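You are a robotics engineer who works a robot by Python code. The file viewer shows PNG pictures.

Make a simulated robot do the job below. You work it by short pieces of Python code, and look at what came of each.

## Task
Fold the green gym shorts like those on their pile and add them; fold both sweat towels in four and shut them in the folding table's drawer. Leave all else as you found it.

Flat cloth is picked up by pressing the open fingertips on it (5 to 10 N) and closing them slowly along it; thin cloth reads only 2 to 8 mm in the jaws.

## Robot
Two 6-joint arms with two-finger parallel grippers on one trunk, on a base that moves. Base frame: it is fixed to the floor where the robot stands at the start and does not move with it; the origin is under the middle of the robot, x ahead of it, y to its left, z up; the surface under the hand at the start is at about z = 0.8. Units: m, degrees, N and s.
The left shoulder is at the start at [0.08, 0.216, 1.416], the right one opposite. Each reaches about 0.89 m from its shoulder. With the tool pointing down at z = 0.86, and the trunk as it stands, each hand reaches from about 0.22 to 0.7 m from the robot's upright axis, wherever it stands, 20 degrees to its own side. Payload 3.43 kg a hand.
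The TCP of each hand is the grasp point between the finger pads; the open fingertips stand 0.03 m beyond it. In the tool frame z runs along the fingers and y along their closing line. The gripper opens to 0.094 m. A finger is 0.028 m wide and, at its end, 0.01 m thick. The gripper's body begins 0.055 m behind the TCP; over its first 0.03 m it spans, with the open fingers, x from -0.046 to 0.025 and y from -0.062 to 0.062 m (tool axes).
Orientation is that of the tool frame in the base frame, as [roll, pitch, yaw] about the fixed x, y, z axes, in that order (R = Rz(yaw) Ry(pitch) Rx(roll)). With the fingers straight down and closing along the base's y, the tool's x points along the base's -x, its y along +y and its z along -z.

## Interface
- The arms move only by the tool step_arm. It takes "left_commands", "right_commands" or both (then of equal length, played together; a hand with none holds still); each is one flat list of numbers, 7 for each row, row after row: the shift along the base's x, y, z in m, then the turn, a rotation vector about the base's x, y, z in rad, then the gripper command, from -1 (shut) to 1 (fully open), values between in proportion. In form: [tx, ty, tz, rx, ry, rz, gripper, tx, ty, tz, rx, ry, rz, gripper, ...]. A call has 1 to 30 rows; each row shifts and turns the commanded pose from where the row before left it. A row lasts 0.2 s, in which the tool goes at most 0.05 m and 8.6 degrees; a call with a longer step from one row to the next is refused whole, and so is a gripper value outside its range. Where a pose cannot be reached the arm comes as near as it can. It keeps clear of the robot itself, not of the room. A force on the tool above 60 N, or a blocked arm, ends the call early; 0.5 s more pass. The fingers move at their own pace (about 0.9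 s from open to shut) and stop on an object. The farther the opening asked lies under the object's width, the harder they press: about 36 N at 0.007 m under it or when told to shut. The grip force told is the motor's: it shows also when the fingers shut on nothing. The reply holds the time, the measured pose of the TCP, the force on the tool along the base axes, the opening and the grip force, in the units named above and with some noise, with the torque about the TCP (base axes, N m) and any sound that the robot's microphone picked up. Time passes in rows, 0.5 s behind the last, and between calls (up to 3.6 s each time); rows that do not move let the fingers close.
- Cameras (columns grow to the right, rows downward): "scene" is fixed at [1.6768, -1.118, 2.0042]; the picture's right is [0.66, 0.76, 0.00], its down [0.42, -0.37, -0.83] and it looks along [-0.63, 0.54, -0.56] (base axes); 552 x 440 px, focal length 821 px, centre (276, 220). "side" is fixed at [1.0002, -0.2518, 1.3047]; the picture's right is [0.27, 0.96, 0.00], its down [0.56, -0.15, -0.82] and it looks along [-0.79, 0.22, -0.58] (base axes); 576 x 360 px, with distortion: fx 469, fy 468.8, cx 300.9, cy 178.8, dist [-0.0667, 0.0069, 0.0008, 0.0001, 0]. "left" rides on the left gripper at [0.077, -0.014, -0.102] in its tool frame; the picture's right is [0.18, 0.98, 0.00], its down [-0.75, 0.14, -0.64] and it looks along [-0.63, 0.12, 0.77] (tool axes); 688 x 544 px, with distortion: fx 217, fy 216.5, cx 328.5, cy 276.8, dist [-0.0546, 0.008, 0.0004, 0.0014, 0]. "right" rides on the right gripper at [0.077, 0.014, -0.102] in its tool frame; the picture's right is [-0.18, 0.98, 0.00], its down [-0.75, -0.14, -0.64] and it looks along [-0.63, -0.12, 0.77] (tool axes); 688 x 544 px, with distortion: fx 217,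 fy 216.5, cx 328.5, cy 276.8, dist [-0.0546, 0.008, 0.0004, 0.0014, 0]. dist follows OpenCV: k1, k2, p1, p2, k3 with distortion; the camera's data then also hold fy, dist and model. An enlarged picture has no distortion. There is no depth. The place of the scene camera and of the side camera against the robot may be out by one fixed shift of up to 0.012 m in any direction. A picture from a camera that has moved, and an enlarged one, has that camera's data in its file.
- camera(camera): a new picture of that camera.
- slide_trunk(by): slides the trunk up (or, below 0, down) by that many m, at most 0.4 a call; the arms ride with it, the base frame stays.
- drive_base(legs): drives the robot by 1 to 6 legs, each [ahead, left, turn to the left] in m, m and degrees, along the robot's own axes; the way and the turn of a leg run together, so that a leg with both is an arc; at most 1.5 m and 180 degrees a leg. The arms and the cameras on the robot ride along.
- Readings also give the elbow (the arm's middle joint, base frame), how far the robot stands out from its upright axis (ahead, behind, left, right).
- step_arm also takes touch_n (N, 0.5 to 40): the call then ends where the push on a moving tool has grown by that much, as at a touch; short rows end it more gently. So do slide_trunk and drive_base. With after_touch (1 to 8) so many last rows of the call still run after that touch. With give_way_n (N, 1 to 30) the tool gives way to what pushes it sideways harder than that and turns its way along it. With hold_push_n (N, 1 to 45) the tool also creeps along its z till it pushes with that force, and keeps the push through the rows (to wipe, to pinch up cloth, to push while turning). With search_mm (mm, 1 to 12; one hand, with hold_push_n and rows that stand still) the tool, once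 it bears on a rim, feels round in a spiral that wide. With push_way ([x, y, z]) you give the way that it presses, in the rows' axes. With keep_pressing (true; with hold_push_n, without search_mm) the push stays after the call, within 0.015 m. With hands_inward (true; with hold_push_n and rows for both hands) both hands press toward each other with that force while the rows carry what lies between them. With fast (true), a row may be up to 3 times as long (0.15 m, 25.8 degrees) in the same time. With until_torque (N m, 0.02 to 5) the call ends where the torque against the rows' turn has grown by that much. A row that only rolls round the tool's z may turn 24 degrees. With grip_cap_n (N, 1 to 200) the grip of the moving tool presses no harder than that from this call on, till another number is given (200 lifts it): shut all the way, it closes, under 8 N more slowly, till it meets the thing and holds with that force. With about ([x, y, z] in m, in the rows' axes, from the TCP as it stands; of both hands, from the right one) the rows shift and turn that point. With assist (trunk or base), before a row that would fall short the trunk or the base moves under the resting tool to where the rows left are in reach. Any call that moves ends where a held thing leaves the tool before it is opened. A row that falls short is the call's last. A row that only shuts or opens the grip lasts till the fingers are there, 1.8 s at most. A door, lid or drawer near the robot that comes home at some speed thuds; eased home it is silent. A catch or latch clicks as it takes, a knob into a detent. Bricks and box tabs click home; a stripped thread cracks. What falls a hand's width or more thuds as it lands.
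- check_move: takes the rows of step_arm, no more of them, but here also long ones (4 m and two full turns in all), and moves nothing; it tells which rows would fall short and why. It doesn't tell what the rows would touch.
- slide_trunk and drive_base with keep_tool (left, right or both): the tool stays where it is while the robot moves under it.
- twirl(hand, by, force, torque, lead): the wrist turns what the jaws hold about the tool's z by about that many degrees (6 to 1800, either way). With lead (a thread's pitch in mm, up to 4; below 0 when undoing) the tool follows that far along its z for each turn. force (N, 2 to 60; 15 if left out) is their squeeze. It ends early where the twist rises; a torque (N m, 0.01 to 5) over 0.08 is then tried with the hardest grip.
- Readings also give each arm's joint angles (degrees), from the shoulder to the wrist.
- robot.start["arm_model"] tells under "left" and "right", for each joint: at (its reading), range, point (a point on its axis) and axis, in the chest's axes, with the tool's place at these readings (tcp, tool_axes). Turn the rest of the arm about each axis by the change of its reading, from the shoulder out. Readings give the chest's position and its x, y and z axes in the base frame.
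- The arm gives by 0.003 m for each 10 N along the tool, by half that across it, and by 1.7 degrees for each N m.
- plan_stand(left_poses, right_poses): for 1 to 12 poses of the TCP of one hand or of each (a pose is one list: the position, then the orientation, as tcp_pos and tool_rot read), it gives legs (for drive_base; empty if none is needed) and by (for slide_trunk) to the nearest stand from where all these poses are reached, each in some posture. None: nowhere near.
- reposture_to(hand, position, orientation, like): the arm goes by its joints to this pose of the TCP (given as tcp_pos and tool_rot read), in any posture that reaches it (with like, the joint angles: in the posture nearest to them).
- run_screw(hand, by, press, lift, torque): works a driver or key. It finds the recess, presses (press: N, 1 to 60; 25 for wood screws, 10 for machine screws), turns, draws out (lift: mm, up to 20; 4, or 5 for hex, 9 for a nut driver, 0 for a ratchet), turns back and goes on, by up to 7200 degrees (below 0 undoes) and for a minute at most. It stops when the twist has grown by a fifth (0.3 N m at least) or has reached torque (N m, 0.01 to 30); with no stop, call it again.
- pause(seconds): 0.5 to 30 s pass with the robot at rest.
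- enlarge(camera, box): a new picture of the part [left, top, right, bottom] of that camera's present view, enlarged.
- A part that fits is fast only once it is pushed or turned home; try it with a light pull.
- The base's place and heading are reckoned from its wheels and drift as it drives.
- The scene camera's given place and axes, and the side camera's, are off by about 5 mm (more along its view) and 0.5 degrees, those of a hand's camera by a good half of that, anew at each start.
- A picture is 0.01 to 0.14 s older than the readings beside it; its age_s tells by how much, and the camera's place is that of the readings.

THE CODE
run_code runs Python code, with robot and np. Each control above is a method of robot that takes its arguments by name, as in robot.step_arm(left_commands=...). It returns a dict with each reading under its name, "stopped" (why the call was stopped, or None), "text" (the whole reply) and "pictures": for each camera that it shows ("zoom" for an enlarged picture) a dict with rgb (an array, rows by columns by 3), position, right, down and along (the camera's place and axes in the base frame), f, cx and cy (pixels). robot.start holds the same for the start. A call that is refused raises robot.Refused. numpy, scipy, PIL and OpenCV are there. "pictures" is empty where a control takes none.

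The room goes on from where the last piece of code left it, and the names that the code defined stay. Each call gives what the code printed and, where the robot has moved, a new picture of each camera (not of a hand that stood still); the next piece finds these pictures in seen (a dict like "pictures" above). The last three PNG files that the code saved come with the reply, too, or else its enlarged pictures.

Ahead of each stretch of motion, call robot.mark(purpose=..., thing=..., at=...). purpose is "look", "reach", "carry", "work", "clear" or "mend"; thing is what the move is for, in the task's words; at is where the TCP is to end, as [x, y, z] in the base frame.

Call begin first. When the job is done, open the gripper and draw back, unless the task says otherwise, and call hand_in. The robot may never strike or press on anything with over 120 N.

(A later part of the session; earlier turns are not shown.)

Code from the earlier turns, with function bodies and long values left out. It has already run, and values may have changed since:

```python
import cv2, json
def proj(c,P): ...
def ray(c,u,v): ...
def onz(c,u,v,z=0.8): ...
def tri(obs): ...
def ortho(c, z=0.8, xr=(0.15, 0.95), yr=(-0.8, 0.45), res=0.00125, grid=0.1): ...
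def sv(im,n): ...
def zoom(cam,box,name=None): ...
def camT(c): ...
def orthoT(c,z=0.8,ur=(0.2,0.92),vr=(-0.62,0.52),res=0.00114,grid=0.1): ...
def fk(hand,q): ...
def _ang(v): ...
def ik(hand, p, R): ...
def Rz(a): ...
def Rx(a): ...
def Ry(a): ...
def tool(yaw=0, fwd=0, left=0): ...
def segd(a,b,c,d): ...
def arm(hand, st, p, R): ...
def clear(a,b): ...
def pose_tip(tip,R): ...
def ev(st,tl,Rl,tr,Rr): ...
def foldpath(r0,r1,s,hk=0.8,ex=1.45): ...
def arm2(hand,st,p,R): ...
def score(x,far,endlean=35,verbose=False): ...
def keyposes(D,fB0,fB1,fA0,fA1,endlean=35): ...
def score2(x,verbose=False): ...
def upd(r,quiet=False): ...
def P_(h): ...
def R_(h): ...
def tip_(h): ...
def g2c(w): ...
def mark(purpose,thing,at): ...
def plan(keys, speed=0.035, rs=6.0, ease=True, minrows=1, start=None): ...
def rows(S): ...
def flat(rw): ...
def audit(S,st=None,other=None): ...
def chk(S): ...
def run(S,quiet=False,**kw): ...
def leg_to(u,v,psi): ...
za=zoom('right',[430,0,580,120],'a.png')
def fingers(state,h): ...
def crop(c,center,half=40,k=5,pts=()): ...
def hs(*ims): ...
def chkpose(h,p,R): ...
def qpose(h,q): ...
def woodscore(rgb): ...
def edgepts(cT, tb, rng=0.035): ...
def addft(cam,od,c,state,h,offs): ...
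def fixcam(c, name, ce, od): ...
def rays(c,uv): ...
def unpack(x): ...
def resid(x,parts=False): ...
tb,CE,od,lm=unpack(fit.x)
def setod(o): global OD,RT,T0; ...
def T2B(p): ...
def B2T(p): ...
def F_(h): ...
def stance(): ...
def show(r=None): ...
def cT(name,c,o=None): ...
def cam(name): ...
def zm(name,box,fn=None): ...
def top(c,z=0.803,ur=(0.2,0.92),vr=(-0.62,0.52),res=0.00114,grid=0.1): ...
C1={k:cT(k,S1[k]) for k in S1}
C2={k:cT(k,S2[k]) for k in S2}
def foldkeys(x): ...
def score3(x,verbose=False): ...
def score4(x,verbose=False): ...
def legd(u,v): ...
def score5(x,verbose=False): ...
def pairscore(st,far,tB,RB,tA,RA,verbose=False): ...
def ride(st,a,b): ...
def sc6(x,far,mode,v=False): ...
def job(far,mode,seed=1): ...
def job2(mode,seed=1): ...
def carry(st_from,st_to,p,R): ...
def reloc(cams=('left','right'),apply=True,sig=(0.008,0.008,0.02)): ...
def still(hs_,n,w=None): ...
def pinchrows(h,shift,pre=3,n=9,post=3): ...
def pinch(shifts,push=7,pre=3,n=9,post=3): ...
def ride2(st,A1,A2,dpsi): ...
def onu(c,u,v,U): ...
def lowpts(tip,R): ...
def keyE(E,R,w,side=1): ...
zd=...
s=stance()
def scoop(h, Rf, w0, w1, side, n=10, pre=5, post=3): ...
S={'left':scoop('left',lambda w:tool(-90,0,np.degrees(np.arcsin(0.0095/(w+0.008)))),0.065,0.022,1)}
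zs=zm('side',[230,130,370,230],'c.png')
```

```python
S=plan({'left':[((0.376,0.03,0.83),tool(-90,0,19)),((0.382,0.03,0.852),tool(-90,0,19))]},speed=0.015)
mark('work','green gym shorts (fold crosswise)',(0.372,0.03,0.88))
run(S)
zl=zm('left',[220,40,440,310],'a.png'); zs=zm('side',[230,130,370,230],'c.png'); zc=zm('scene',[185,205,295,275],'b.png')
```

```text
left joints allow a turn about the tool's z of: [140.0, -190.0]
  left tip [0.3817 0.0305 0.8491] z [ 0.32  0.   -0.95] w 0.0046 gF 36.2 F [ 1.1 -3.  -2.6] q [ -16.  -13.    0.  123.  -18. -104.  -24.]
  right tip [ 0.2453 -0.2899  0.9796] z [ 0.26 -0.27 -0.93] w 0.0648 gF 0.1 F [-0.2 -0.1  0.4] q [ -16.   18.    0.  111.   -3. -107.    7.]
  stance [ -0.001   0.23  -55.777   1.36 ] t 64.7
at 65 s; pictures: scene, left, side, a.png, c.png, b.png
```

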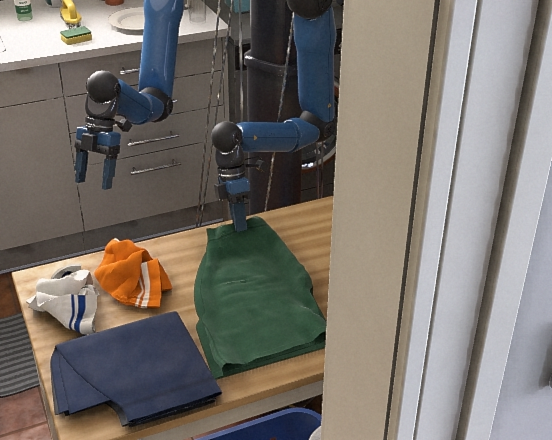

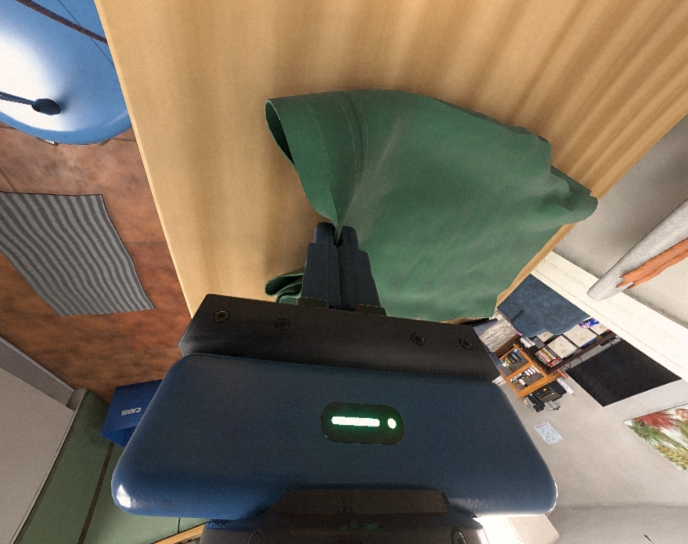

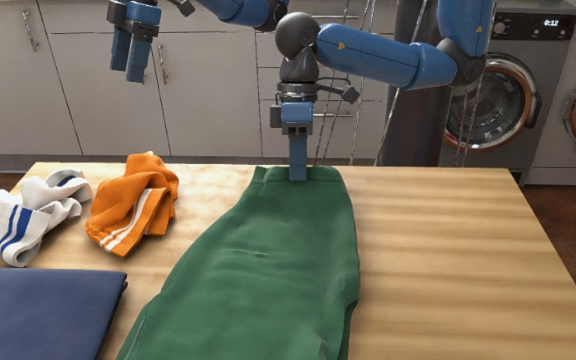

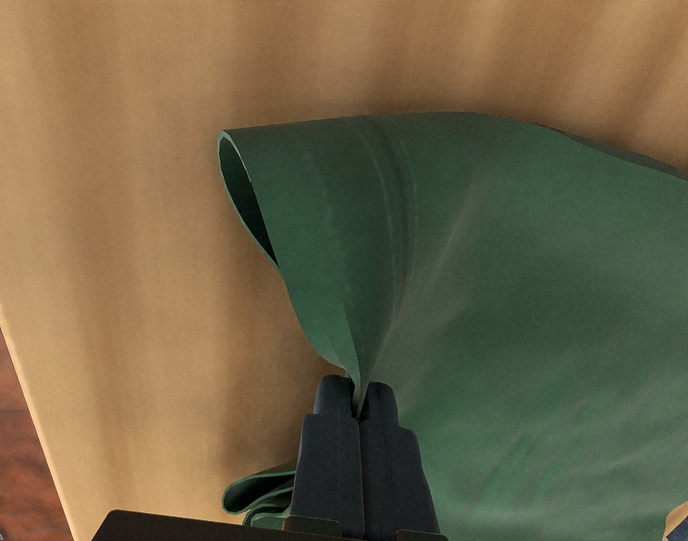

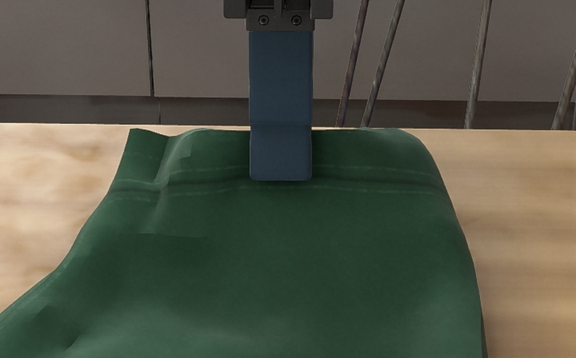

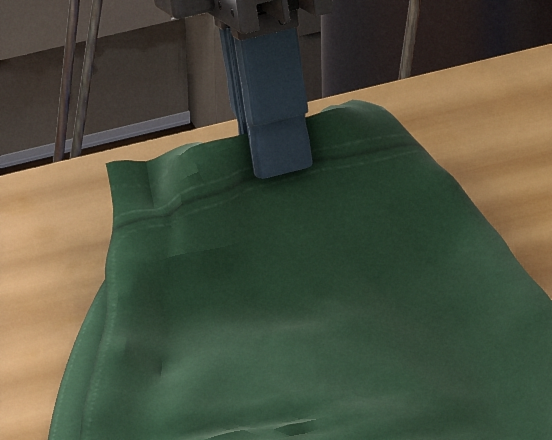

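```python
print('top corner',tri([(zs,131,129),(zc,107,163)]))
p=tri([(zs,131,129),(zc,107,163)])[0]; print('in left zoom',proj(zl,p))
for z in(0.803,0.82,0.84,0.86): print(z,onz(zl,224,505,z).round(3),onz(zl,245,522,z).round(3),onz(zl,221,131,z).round(3))
zl2=zm('left',[255,255,315,310],'a.png')
zc2=zm('scene',[185,212,245,272],'b.png')
```

```text
top corner (array([ 0.34319949, -0.04174589,  0.85031048]), [0.0005023907564890177, 0.0005023907564888137])
in left zoom [236.32819607 553.60839994]
0.803 [ 0.343 -0.057  0.803] [ 0.355 -0.072  0.803] [0.341 0.106 0.803]
0.82 [ 0.341 -0.04   0.82 ] [ 0.352 -0.054  0.82 ] [0.339 0.106 0.82 ]
0.84 [ 0.339 -0.02   0.84 ] [ 0.348 -0.032  0.84 ] [0.337 0.107 0.84 ]
0.86 [ 0.337 -0.     0.86 ] [ 0.345 -0.011  0.86 ] [0.335 0.107 0.86 ]
at 65 s; pictures: a.png, b.png
```

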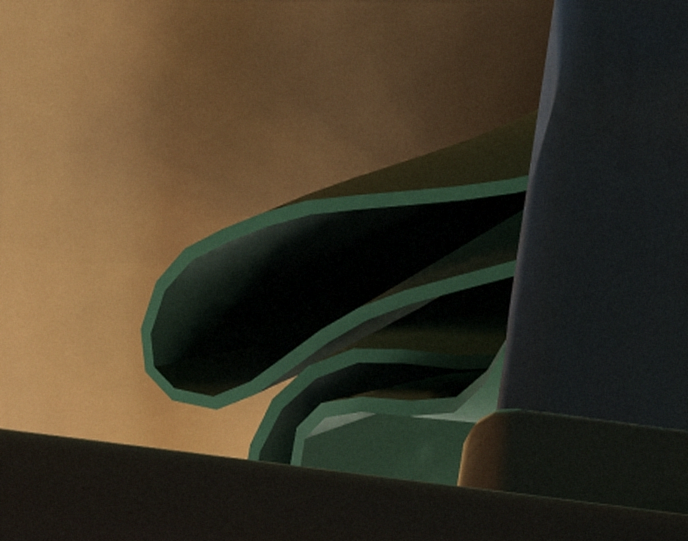

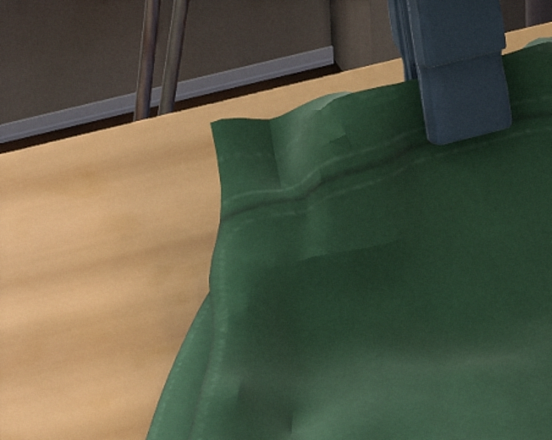

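```python
im=zc2['rgb'].copy(); im2=zs['rgb'].copy()
for z in(0.803,0.81,0.82,0.83,0.84):
    P=onz(zl2,175,395,z); 
    for I,c in((im,zc2),(im2,zs)):
        q=proj(c,P); cv2.circle(I,(int(q[0]),int(q[1])),3,(255,0,0),-1); cv2.putText(I,str(z),(int(q[0])+5,int(q[1])),0,0.35,(255,255,255),1)
    print(z,P.round(3))
sv(hs(im,im2),'a.png')
zl3=zm('left',[285,170,365,250],'b.png')
```

```text
0.803 [ 0.345 -0.063  0.803]
0.81 [ 0.344 -0.056  0.81 ]
0.82 [ 0.343 -0.046  0.82 ]
0.83 [ 0.342 -0.035  0.83 ]
0.84 [ 0.34  -0.025  0.84 ]
at 65 s; pictures: a.png, b.png
```

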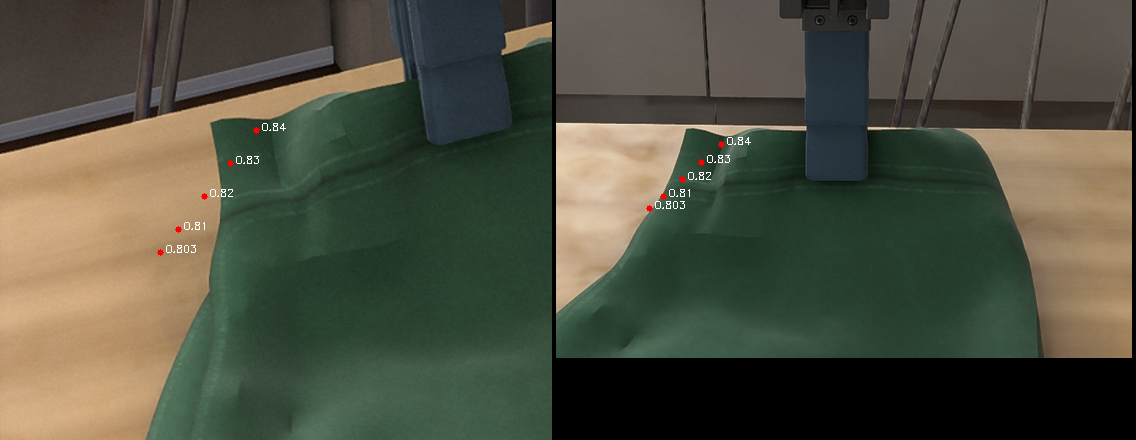

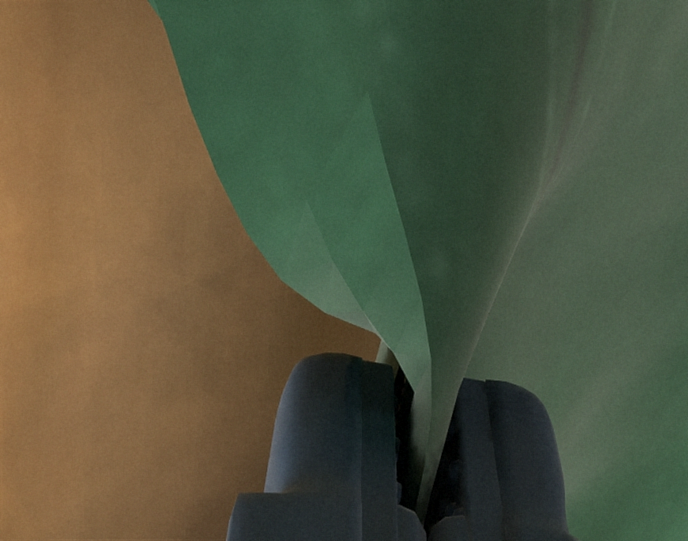

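```python
S=plan({'left':[((0.43,0.03,0.905),tool(-90,0,27)),((0.50,0.03,0.96),tool(-90,0,33)),((0.585,0.03,0.98),tool(-90,0,30))]},speed=0.022)
if audit(S):
    mark('work','green gym shorts (fold crosswise)',(0.57,0.03,1.0))
    run(S)
    zs=zm('side',[150,110,400,340],'c.png'); zc=zm('scene',[180,200,340,370],'b.png')
```

```text
rows 13 unreach [] margin (7.4, 'left', 11, 'joint', 4) clear (0.178, 1) elbow z 1.0 max dq 3
left joints allow a turn about the tool's z of: [110.0, -220.0]
  left tip [0.5855 0.0306 0.9797] z [ 0.5  -0.   -0.86] w 0.0046 gF 36.0 F [-3.8 -0.  -2.1] q [  10.    8.    0.  122.  -22. -107.  -55.]
  right tip [ 0.2454 -0.2899  0.9794] z [ 0.26 -0.27 -0.93] w 0.0648 gF 0.0 F [-0.3 -0.1  0.3] q [ -16.   18.    0.  111.   -3. -107.    7.]
  stance [ -0.001   0.23  -55.777   1.36 ] t 67.6
at 68 s; pictures: scene, left, side, c.png, b.png
```

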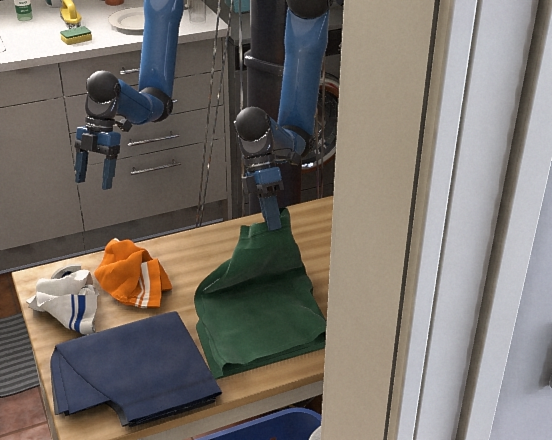

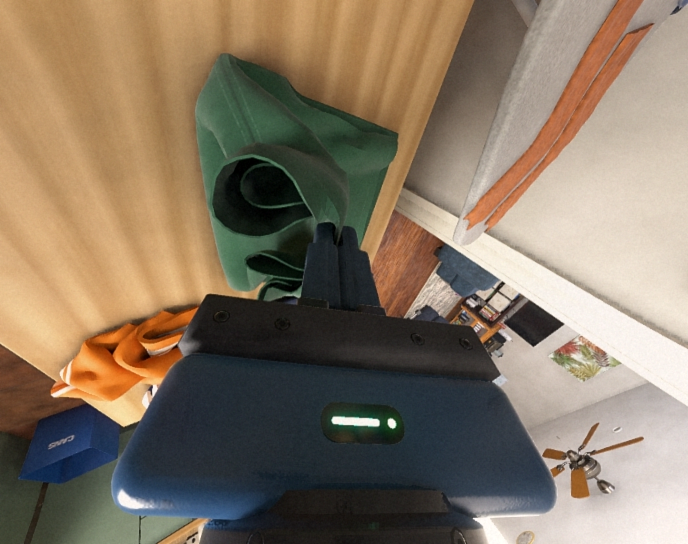

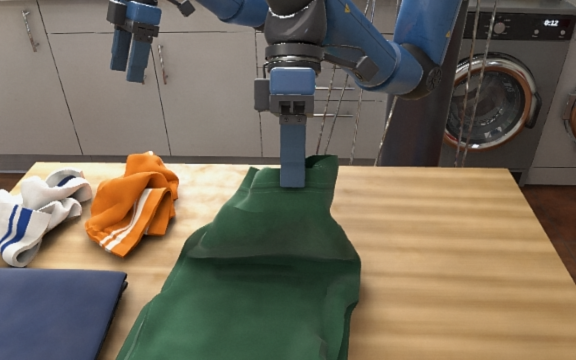

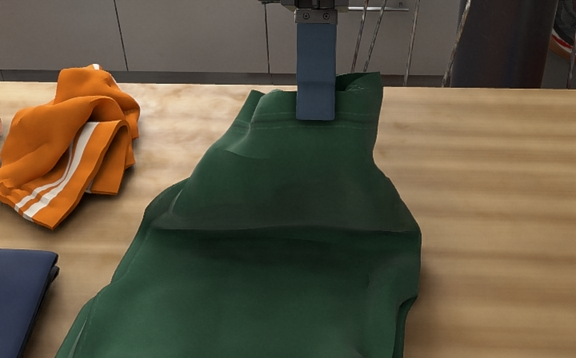

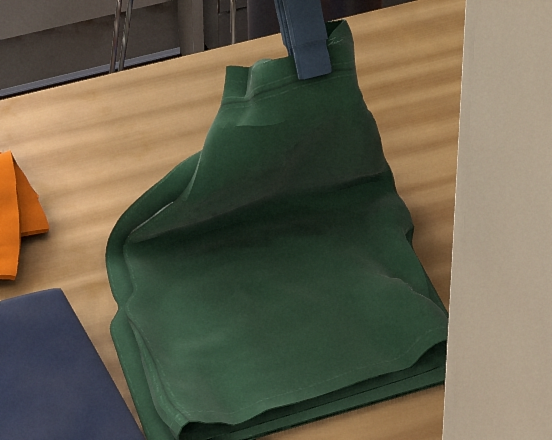

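```python
S=plan({'left':[((0.665,0.03,0.955),tool(-90,0,19)),((0.74,0.03,0.888),tool(-90,0,6)),((0.78,0.03,0.836),tool(-90,0,3))]},speed=0.02)
if audit(S):
    mark('work','green gym shorts (fold crosswise)',(0.78,0.03,0.866))
    run(S)
    zs=zm('side',[120,180,400,360],'c.png'); zc=zm('scene',[180,240,340,390],'b.png')
```

```text
rows 14 unreach [] margin (7.2, 'left', 3, 'joint', 4) clear (0.265, 0) elbow z 1.01 max dq 9
left joints allow a turn about the tool's z of: [100.0, -230.0]
  left tip [0.7797 0.0299 0.8363] z [ 0.05  0.   -1.  ] w 0.0037 gF 36.1 F [-2.2 -1.3 -0.7] q [ 31.  47.   0.  38.  -2. -82. -65.]
  right tip [ 0.2451 -0.2899  0.9794] z [ 0.26 -0.27 -0.93] w 0.0648 gF 0.2 F [-0.6 -0.2  0.3] q [ -16.   18.    0.  111.   -3. -107.    7.]
  stance [ -0.001   0.23  -55.777   1.36 ] t 71.1
at 71 s; pictures: scene, left, side, c.png, b.png
```

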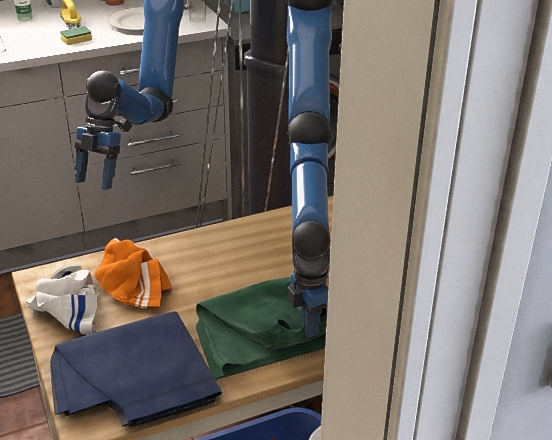

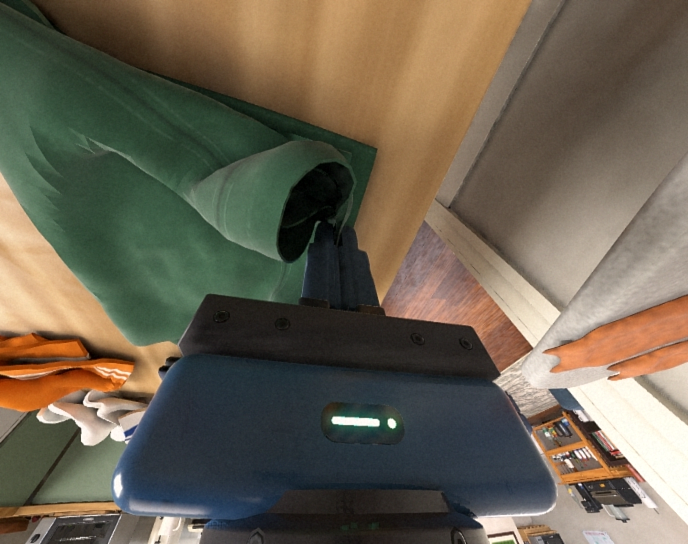

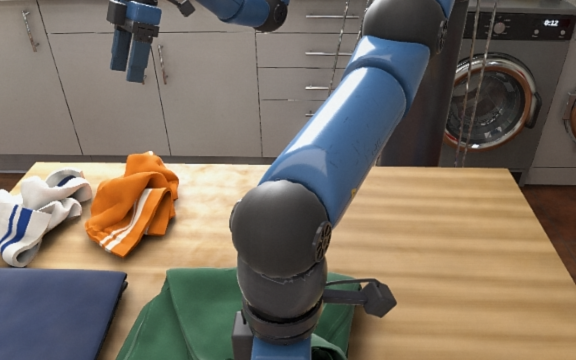

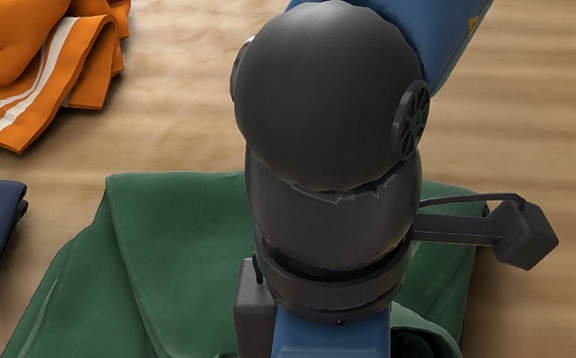

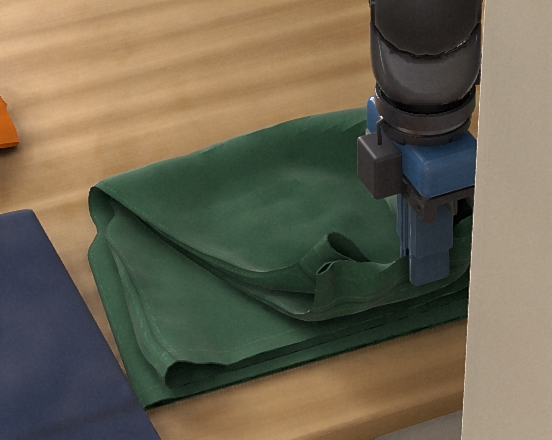

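```python
KL=[keyE((0.775,0.03,0.828),tool(-90,0,10),0.016,-1),keyE((0.775,0.03,0.826),tool(-90,0,20),0.04,-1),keyE((0.795,0.03,0.825),tool(-90,0,26),0.055,-1),keyE((0.83,0.03,0.825),tool(-90,0,30),0.055,-1),keyE((0.845,0.03,0.845),tool(-90,0,32),0.055,-1),keyE((0.82,0.03,0.90),tool(-85,0,30),0.055,-1),keyE((0.72,0.04,0.925),tool(-70,6,24),0.06,-1)]
S=plan({'left':KL},speed=0.018,rs=6)
print(np.max([ (p+0.03*R[:,2]+(w/2+0.01)*R[:,1])[0] for p,R,w in S['left']]))
print('ironing board near edge',tri([(C2['left'],288,272),(C1['left'],668,395)]))
audit(S)
```

```text
0.9000104094495598
ironing board near edge (array([0.92875663, 0.28931076, 0.85582942]), [0.09976464395557272, 0.09976464395557258])
rows 18 unreach [] margin (20.3, 'left', 18, 'joint', 4) clear (0.309, 18) elbow z 1.05 max dq 7
at 71 s; pictures: none, as the robot has not moved
```

```python
L=cam('left')
print('nose',tri([(C2['left'],6,337),(L,527,372)]))
print('orange end',tri([(C2['left'],16,333),(L,545,350)]))
print('blue cloth corner',tri([(C2['left'],288,274),(C2['right'],603,283)]))
```

```text
nose (array([ 1.03697001, -0.08054152,  0.87364473]), [0.0034408417576692486, 0.0034408417576691957])
orange end (array([ 0.99865682, -0.02582539,  0.87839768]), [0.0017315066367597982, 0.0017315066367596151])
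blue cloth corner (array([0.88452384, 0.35588508, 0.79772247]), [0.0007081849914212081, 0.0007081849914213207])
at 71 s; pictures: none, as the robot has not moved
```

```python
mark('clear','green gym shorts (let go, laying the waistband flat)',(0.73,0.04,0.96))
run(S)
zs=zm('side',[120,180,400,360],'c.png'); zc=zm('scene',[180,240,340,390],'b.png')
```

```text
left joints allow a turn about the tool's z of: [120.0, -210.0]
  left tip [0.7455 0.0489 0.9377] z [ 0.41  0.04 -0.91] w 0.0581 gF 0.0 F [ 0.9 -2.1 -1.3] q [ 26.  26.   0.  90. -14. -95. -46.]
  right tip [ 0.2452 -0.2901  0.9794] z [ 0.26 -0.27 -0.93] w 0.0648 gF 0.1 F [-0.6 -0.1  0.5] q [ -16.   18.    0.  111.   -3. -107.    7.]
  stance [ -0.001   0.23  -55.777   1.36 ] t 75.2
at 75 s; pictures: scene, left, side, c.png, b.png
```

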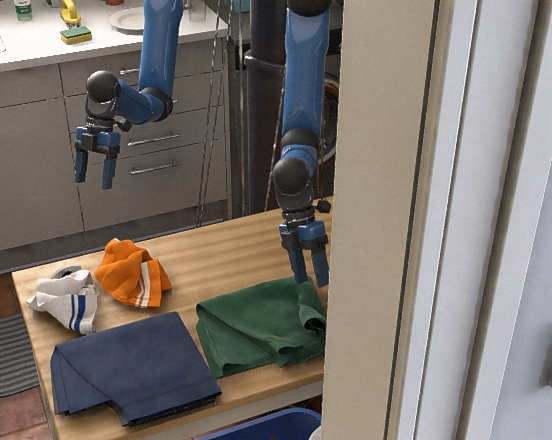

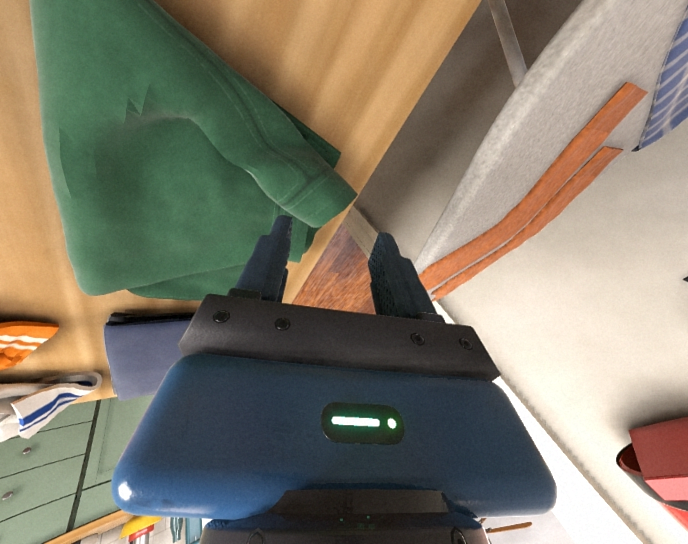

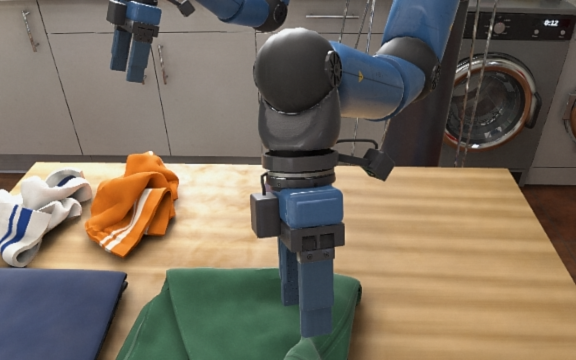

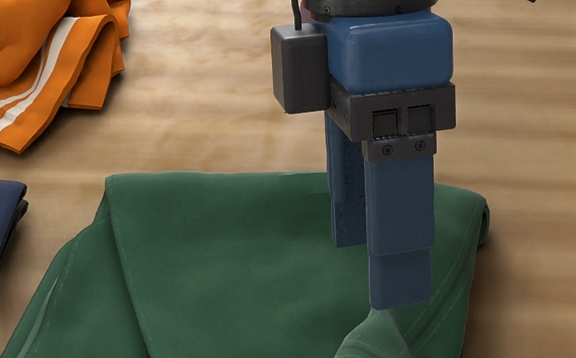

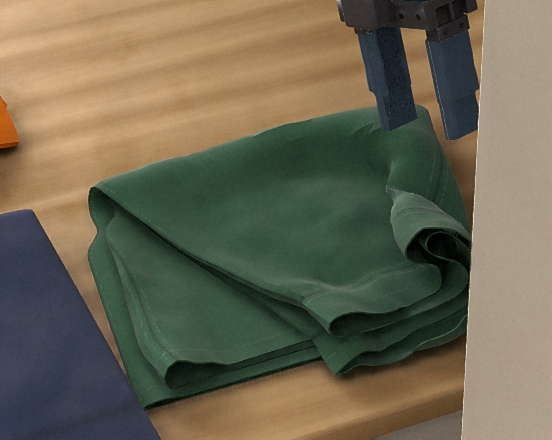

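```python
zl=zm('left',[130,60,390,280],'a.png'); zc3=zm('scene',[270,280,335,355],'b.png')
L=cam('left')
sv(hs(top(zc,0.825,(0.52,0.88),(-0.22,0.2),0.0008,0.05),top(L,0.825,(0.52,0.88),(-0.22,0.2),0.0008,0.05)),'c.png')
```

```text
at 75 s; pictures: a.png, b.png, c.png
```

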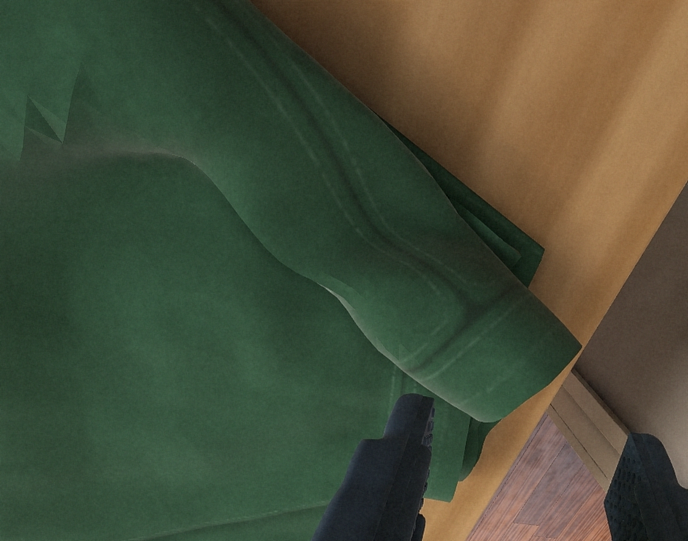

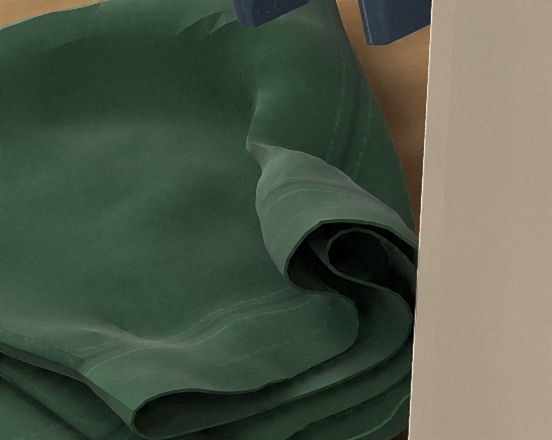

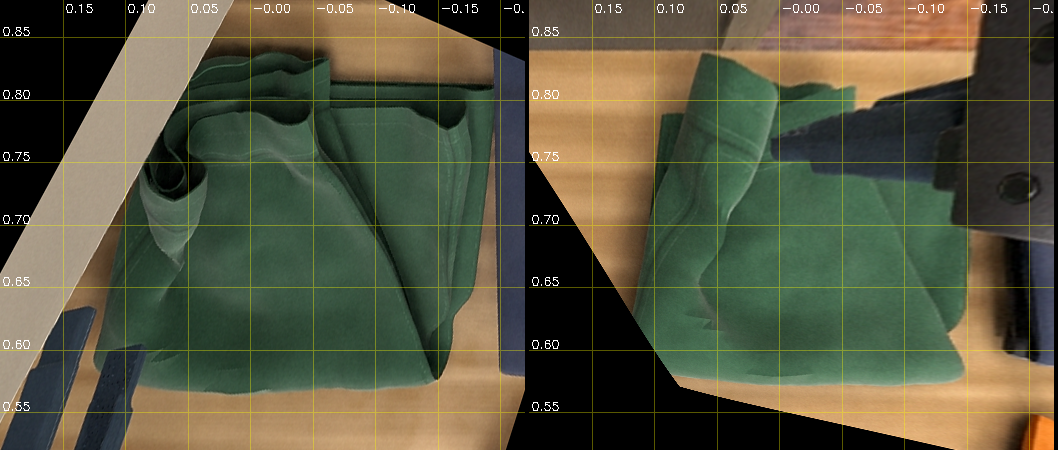

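```python
S=plan({'left':[((0.745,-0.005,0.905),tool(-84,10,12),0.06),((0.745,-0.022,0.845),tool(-90,16,5),0.06),((0.748,0.0,0.835),tool(-90,18,5),0.06),((0.762,0.07,0.833),tool(-90,18,5),0.06),((0.772,0.13,0.829),tool(-90,18,5),0.06),((0.765,0.15,0.85),tool(-88,16,8),0.06),((0.70,0.15,0.895),tool(-80,10,15),0.06)]},speed=0.02)
if audit(S):
    mark('work','green gym shorts (smooth the waist corner flat)',(0.77,0.135,0.86))
    run(S)
    zs=zm('side',[120,180,400,360],'c.png'); zc=zm('scene',[180,240,340,390],'b.png')
```

```text
rows 21 unreach [] margin (17.5, 'left', 21, 'joint', 4) clear (0.309, 21) elbow z 1.02 max dq 8
left joints allow a turn about the tool's z of: [100.0, -230.0]
  left tip [0.6994 0.1501 0.8944] z [ 0.28 -0.13 -0.95] w 0.0581 gF 0.0 F [ 1.2 -0.3 -3.1] q [ 42.  14.   0. 101.   4. -98. -67.]
  right tip [ 0.2452 -0.29    0.9795] z [ 0.26 -0.27 -0.93] w 0.0648 gF 0.1 F [-0.2 -0.5  0.3] q [ -16.   18.    0.  111.   -3. -107.    7.]
  stance [ -0.001   0.23  -55.777   1.36 ] t 79.7
at 80 s; pictures: scene, left, side, c.png, b.png
```

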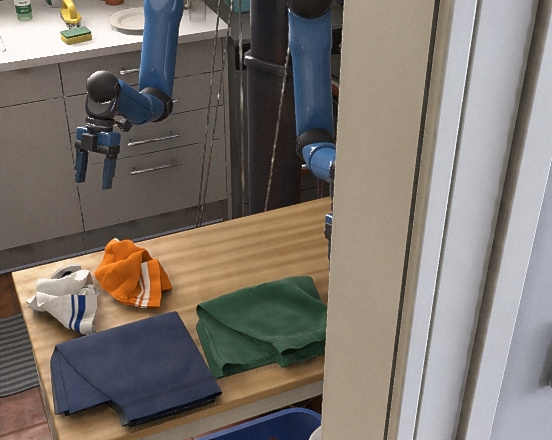

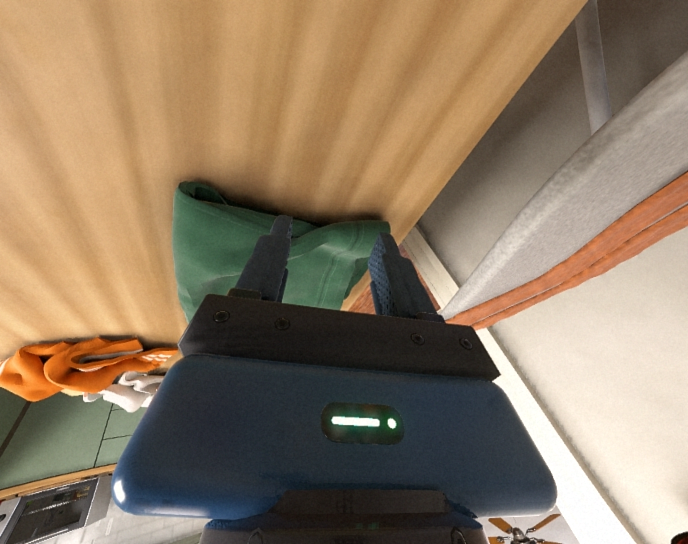

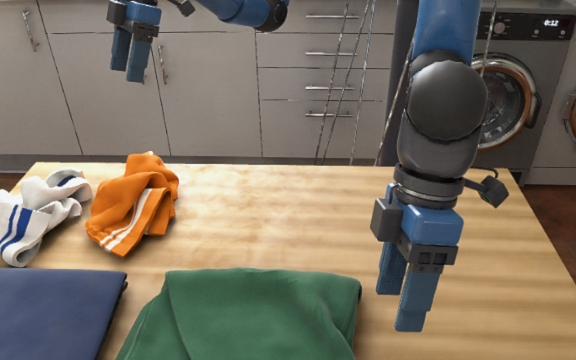

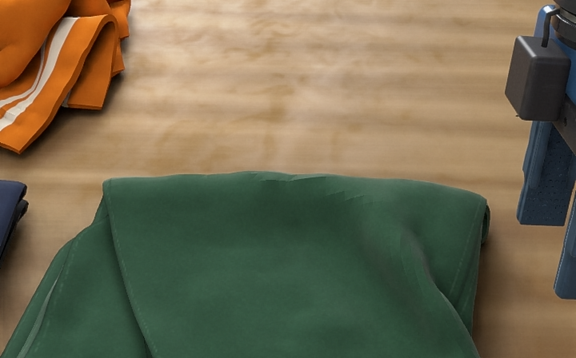

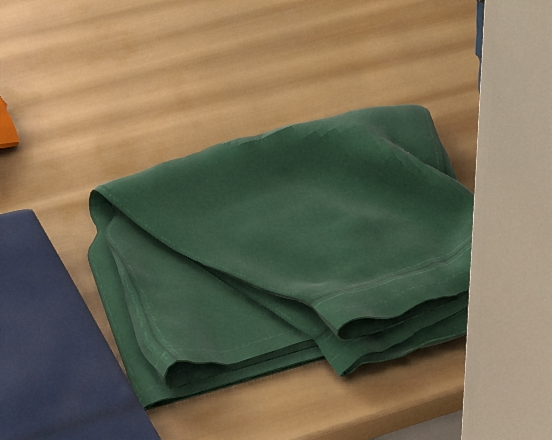

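```python
zl=zm('left',[150,150,410,330],'a.png')
print('nose R top',tri([(zs,106,181),(zc,92,188)])); print('nose L top',tri([(zs,486,198),(zc,424,106)]))
zp=zm('scene',[40,295,230,435],'b.png'); zq=zm('side',[0,240,160,340])
sv(hs(top(zc,0.82,(0.52,0.88),(-0.22,0.2),0.0008,0.05),top(zp,0.828,(0.52,0.88),(-0.54,-0.15),0.0008,0.05)),'c.png')
sv(hs(zl['rgb'],zq['rgb']),'a.png')
```

```text
nose R top (array([ 0.5735867, -0.1480946,  0.8211376]), [0.0001405150601997848, 0.00014051506019973476])
nose L top (array([0.58611488, 0.12622694, 0.82382538]), [0.0003976832472194255, 0.00039768324721947636])
at 80 s; pictures: b.png, c.png, a.png
```

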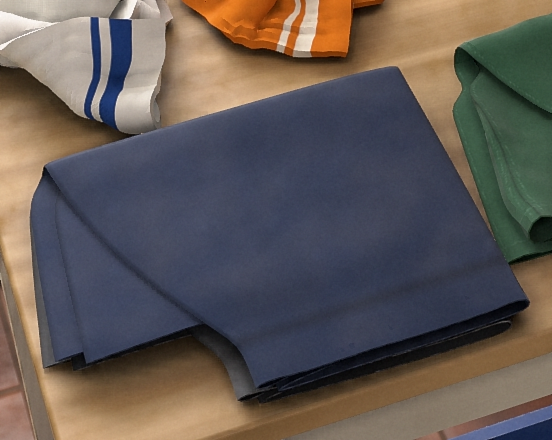

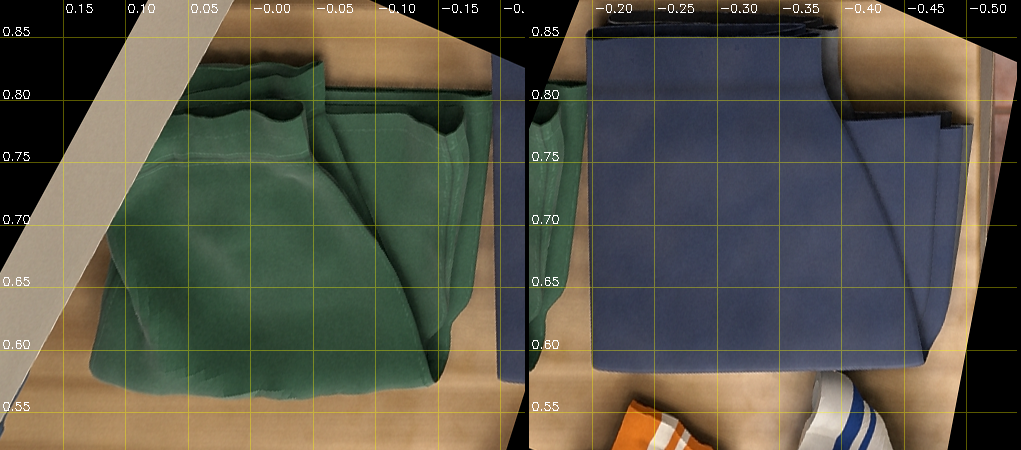

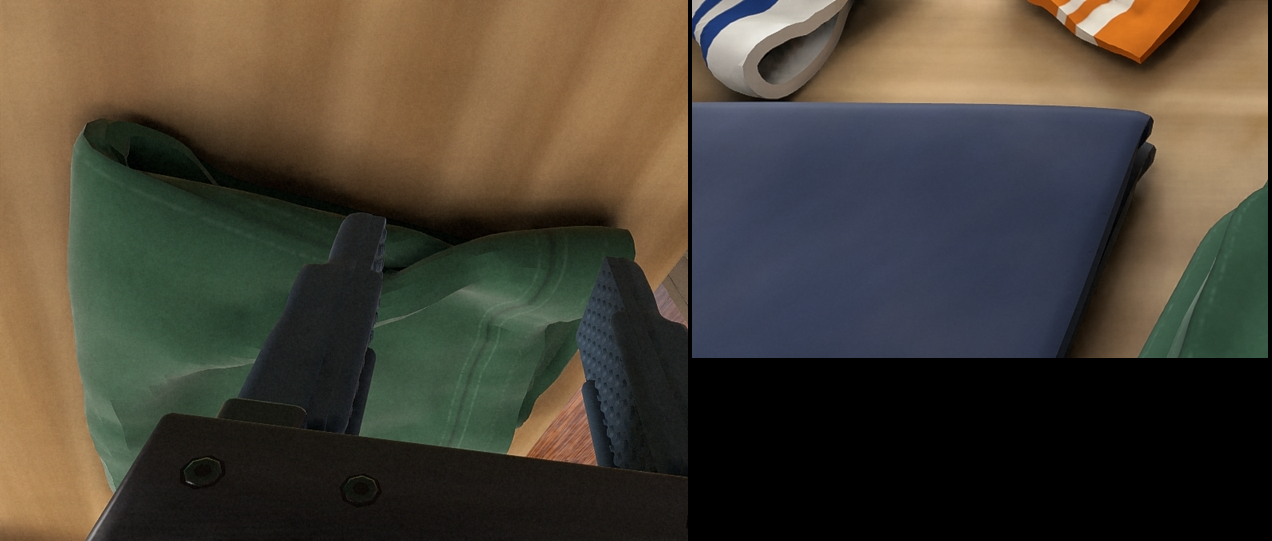

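```python
print('pile NL',tri([(zq,456,115),(zp,396,67)]))
zaT=cT('right',za,od[1]); print('red thing',[onz(zaT,228,195,z).round(3) for z in(0.0,0.1,0.3)])
def tl(lean): return tool(-90,0,lean)
def tr(lean): return tool(90,0,-lean)
KP=[((0.585,0.81),0,35),((0.70,0.99),0,45),((0.76,1.11),0,55),((0.84,1.10),-0.317,58),((0.72,0.96),-0.317,45),((0.60,0.845),-0.317,35)]
for st in[(0.02,-0.16,0,1.36),(0.0,-0.15,0,1.36),(0.03,-0.15,0,1.36)]:
    print()
    for (u,z),dv,ln in KP: pairscore(st,'left',(u,0.09+dv,z),tl(ln),(u,-0.115+dv,z),tr(ln),True)
```

```text
pile NL (array([ 0.58733071, -0.20159263,  0.82969368]), [0.0013740183999265082, 0.001374018399926709])
red thing [array([0.479, 0.04 , 0.   ]), array([ 0.449, -0.002,  0.1  ]), array([ 0.388, -0.087,  0.3  ])]

[ 0.02 -0.16  0.    1.36] far [  6.  -1.   0.  98.   4. -63. -96.] near [-37.  13.   0.  81. -22. -67. -50.] clear 0.101 leg 0.384 [0.13 0.06 1.  ] [ 0.19 -0.31  1.02]
[ 0.02 -0.16  0.    1.36] far [  5.  17.   0. 103.   3. -76. -94.] near [-31.  28.   0.  87. -22. -75. -61.] clear 0.101 leg 0.384 [0.24 0.07 1.03] [ 0.27 -0.27  1.06]
[ 0.02 -0.16  0.    1.36] far [  4.  29.   0. 103.   4. -77. -93.] near [-29.  38.   0.  86. -24. -74. -65.] clear 0.101 leg 0.384 [0.31 0.07 1.06] [ 0.32 -0.25  1.1 ]
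[ 0.02 -0.16  0.    1.36] far [-28.  49.   0.  60. -28. -58. -59.] near [  6.  38.   0.  83.   6. -63. -96.] clear 0.1 leg 0.384 [ 0.36 -0.08  1.15] [ 0.35 -0.4   1.1 ]
[ 0.02 -0.16  0.    1.36] far [-32.  31.   0.  75. -24. -68. -57.] near [  7.  19.   0.  95.   5. -70. -97.] clear 0.1 leg 0.384 [ 0.29 -0.06  1.07] [ 0.25 -0.39  1.03]
[ 0.02 -0.16  0.    1.36] far [-38.  17.   0.  82. -22. -71. -50.] near [  9.   2.   0. 101.   5. -69. -99.] clear 0.099 leg 0.384 [ 0.21 -0.03  1.02] [ 0.15 -0.38  1.  ]

[ 0.   -0.15  0.    1.36] far [  4.   2.   0.  95.   2. -62. -94.] near [-34.  15.   0.  79. -21. -65. -52.] clear 0.101 leg 0.405 [0.13 0.07 1.  ] [ 0.19 -0.29  1.02]
[ 0.   -0.15  0.    1.36] far [  3.  20.   0.  99.   2. -74. -93.] near [-29.  30.   0.  83. -21. -73. -62.] clear 0.101 leg 0.405 [0.24 0.07 1.03] [ 0.27 -0.26  1.06]
[ 0.   -0.15  0.    1.36] far [  3.  31.   0.  98.   2. -75. -92.] near [-27.  40.   0.  83. -23. -72. -66.] clear 0.101 leg 0.405 [0.3  0.08 1.07] [ 0.31 -0.25  1.11]
[ 0.   -0.15  0.    1.36] far [-28.  54.   0.  50. -29. -54. -56.] near [  7.  41.   0.  76.   7. -60. -97.] clear 0.1 leg 0.405 [ 0.36 -0.08  1.18] [ 0.34 -0.4   1.11]
[ 0.   -0.15  0.    1.36] far [-32.  35.   0.  68. -24. -65. -56.] near [  8.  22.   0.  90.   6. -68. -98.] clear 0.099 leg 0.405 [ 0.28 -0.06  1.09] [ 0.25 -0.39  1.04]
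[ 0.   -0.15  0.    1.36] far [-37.  21.   0.  76. -22. -69. -50.] near [  10.    6.    0.   97.    6.  -68. -100.] clear 0.098 leg 0.405 [ 0.21 -0.03  1.04] [ 0.15 -0.38  1.  ]

[ 0.03 -0.15  0.    1.36] far [  4.  -2.   0. 100.   3. -63. -95.] near [-36.  11.   0.  85. -22. -67. -50.] clear 0.101 leg 0.385 [0.13 0.07 1.  ] [ 0.19 -0.3   1.01]
[ 0.03 -0.15  0.    1.36] far [  3.  16.   0. 106.   2. -77. -93.] near [-31.  26.   0.  90. -22. -76. -62.] clear 0.101 leg 0.385 [0.24 0.07 1.02] [ 0.27 -0.27  1.05]
[ 0.03 -0.15  0.    1.36] far [  3.  28.   0. 105.   3. -78. -92.] near [-29.  36.   0.  90. -24. -76. -66.] clear 0.101 leg 0.385 [0.31 0.08 1.06] [ 0.32 -0.25  1.09]
[ 0.03 -0.15  0.    1.36] far [-29.  48.   0.  62. -28. -59. -58.] near [  7.  36.   0.  85.   7. -64. -97.] clear 0.1 leg 0.385 [ 0.37 -0.08  1.15] [ 0.35 -0.4   1.09]
[ 0.03 -0.15  0.    1.36] far [-33.  31.   0.  76. -25. -69. -56.] near [  8.  18.   0.  97.   6. -70. -98.] clear 0.099 leg 0.385 [ 0.29 -0.05  1.07] [ 0.25 -0.39  1.03]
[ 0.03 -0.15  0.    1.36] far [-39.  17.   0.  82. -23. -72. -49.] near [  11.    1.    0.  102.    6.  -69. -101.] clear 0.098 leg 0.385 [ 0.22 -0.02  1.02] [ 0.15 -0.37  1.  ]
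at 80 s; pictures: none, as the robot has not moved
```

```python
mark('reach','green gym shorts (fold edge)',(0.57,0.09,0.87))
upd(robot.drive_base(legs=[leg_to(0.0,-0.15,-1.0)]),True)
reloc(sig=(0.012,0.012,0.035)); show()
```

```text
reloc {'left': {'n': 0, 'f': 1, 'l': 12, 'r': 0}, 'right': {'n': 0, 'f': 19, 'l': 6, 'r': 10}} med res 0.28 shift [0.0025 0.0018 1.2215 0.    ]
  left tip [0.4644 0.3757 0.8953] z [ 0.27  0.15 -0.95] w 0.0581 gF 0.0 F [ 1.1 -0.4 -0.5] q [ 42.  14.   0. 101.   4. -98. -67.]
  right tip [ 0.5652 -0.2489  0.9792] z [ 0.37  0.05 -0.93] w 0.0648 gF 0.0 F [-0.2 -0.7  1.1] q [ -16.   18.    0.  111.   -3. -107.    7.]
  stance [-0.002 -0.156 -0.555  1.36 ] t 83.0
at 83 s; pictures: scene, right, left, side
```

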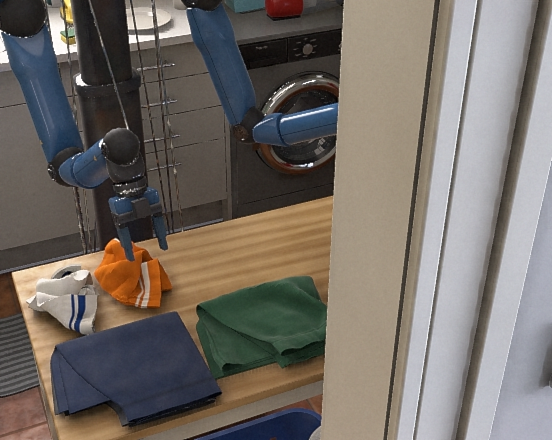

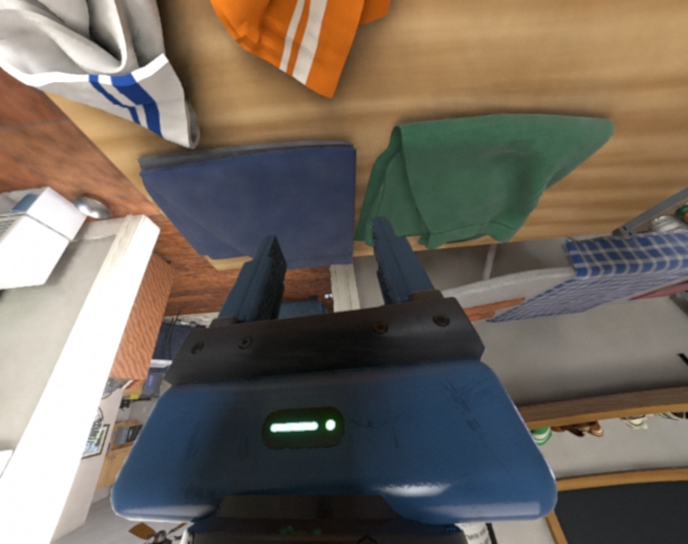

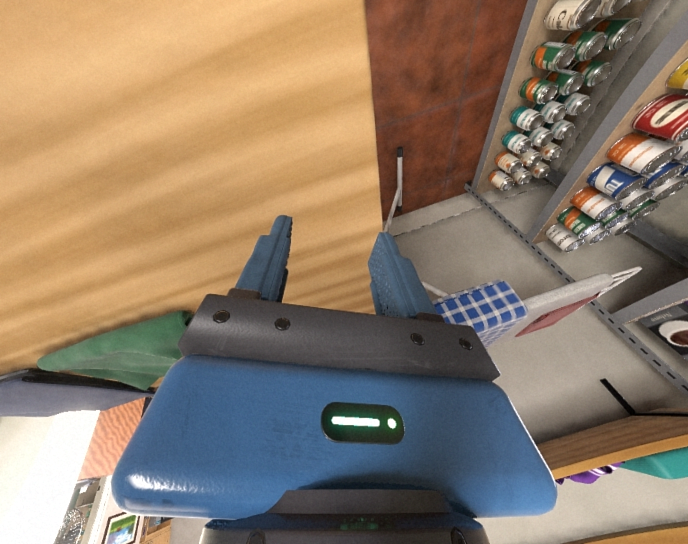

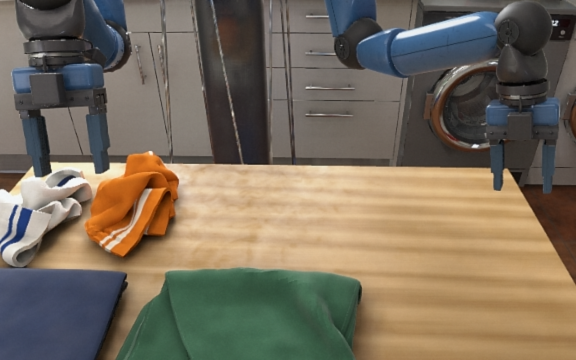

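```python
Rr=cam('right')
print('door frame foot',onz(Rr,160,230,0).round(2),onz(Rr,143,214,0).round(2),'thing',onz(Rr,92,208,0).round(2),'white box',onz(Rr,47,187,0).round(2))
sv(top(Rr,0.815,(0.45,0.9),(-0.55,0.2),0.0008,0.05),'a.png')
```

```text
door frame foot [ 1.51 -1.39  0.  ] [ 1.35 -1.38  0.  ] thing [ 1.26 -1.64  0.  ] white box [ 1.09 -1.74  0.  ]
at 83 s; pictures: a.png
```

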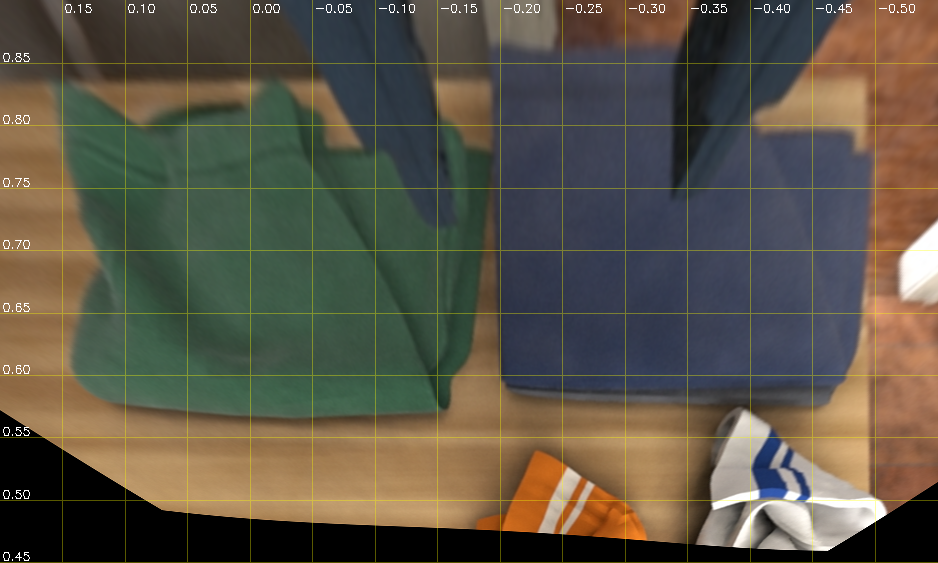

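```python
VLg,VRg=0.088,-0.113
def eL(u,z,ln,w,dv=0): return keyE((u,VLg+dv,z),tl(ln),w,-1)
def eR(u,z,ln,w,dv=0): return keyE((u,VRg+dv,z),tr(ln),w,+1)
S=plan({'left':[((0.51,0.2,0.88),tool(-62,6,24),0.062),eL(0.55,0.828,36,0.062),eL(0.568,0.8065,36,0.062)],
        'right':[((0.555,-0.15,0.905),tool(58,8,-24),0.062),eR(0.545,0.828,36,0.062),eR(0.562,0.8065,36,0.062)]},speed=0.035,rs=7.5)
if audit(S):
    mark('reach','green gym shorts (fold edge)',(0.575,0.088,0.85))
    run(S)
    zl=zm('left',[220,100,460,310],'a.png'); zr=zm('right',[210,100,450,310],'b.png')
```

```text
rows 14 unreach [] margin (8.1, 'right', 0, 'joint', 4) clear (0.093, 12) elbow z 1.0 max dq 6
left joints allow a turn about the tool's z of: [70.0, -260.0] | right joints allow a turn about the tool's z of: [220.0, -120.0]
  left tip [0.5925 0.0883 0.8251] z [ 0.58 -0.   -0.81] w 0.061 gF 0.0 F [ 2.5  0.7 -0.7] q [  5.   3.   0.  96.   3. -64. -95.]
  right tip [ 0.5862 -0.1123  0.8258] z [ 0.59 -0.   -0.81] w 0.0619 gF 0.1 F [-0.2  1.2  0.3] q [-36.  16.   0.  80. -22. -67. -52.]
  stance [-0.002 -0.156 -0.555  1.36 ] t 86.4
at 86 s; pictures: scene, right, left, side, a.png, b.png
```

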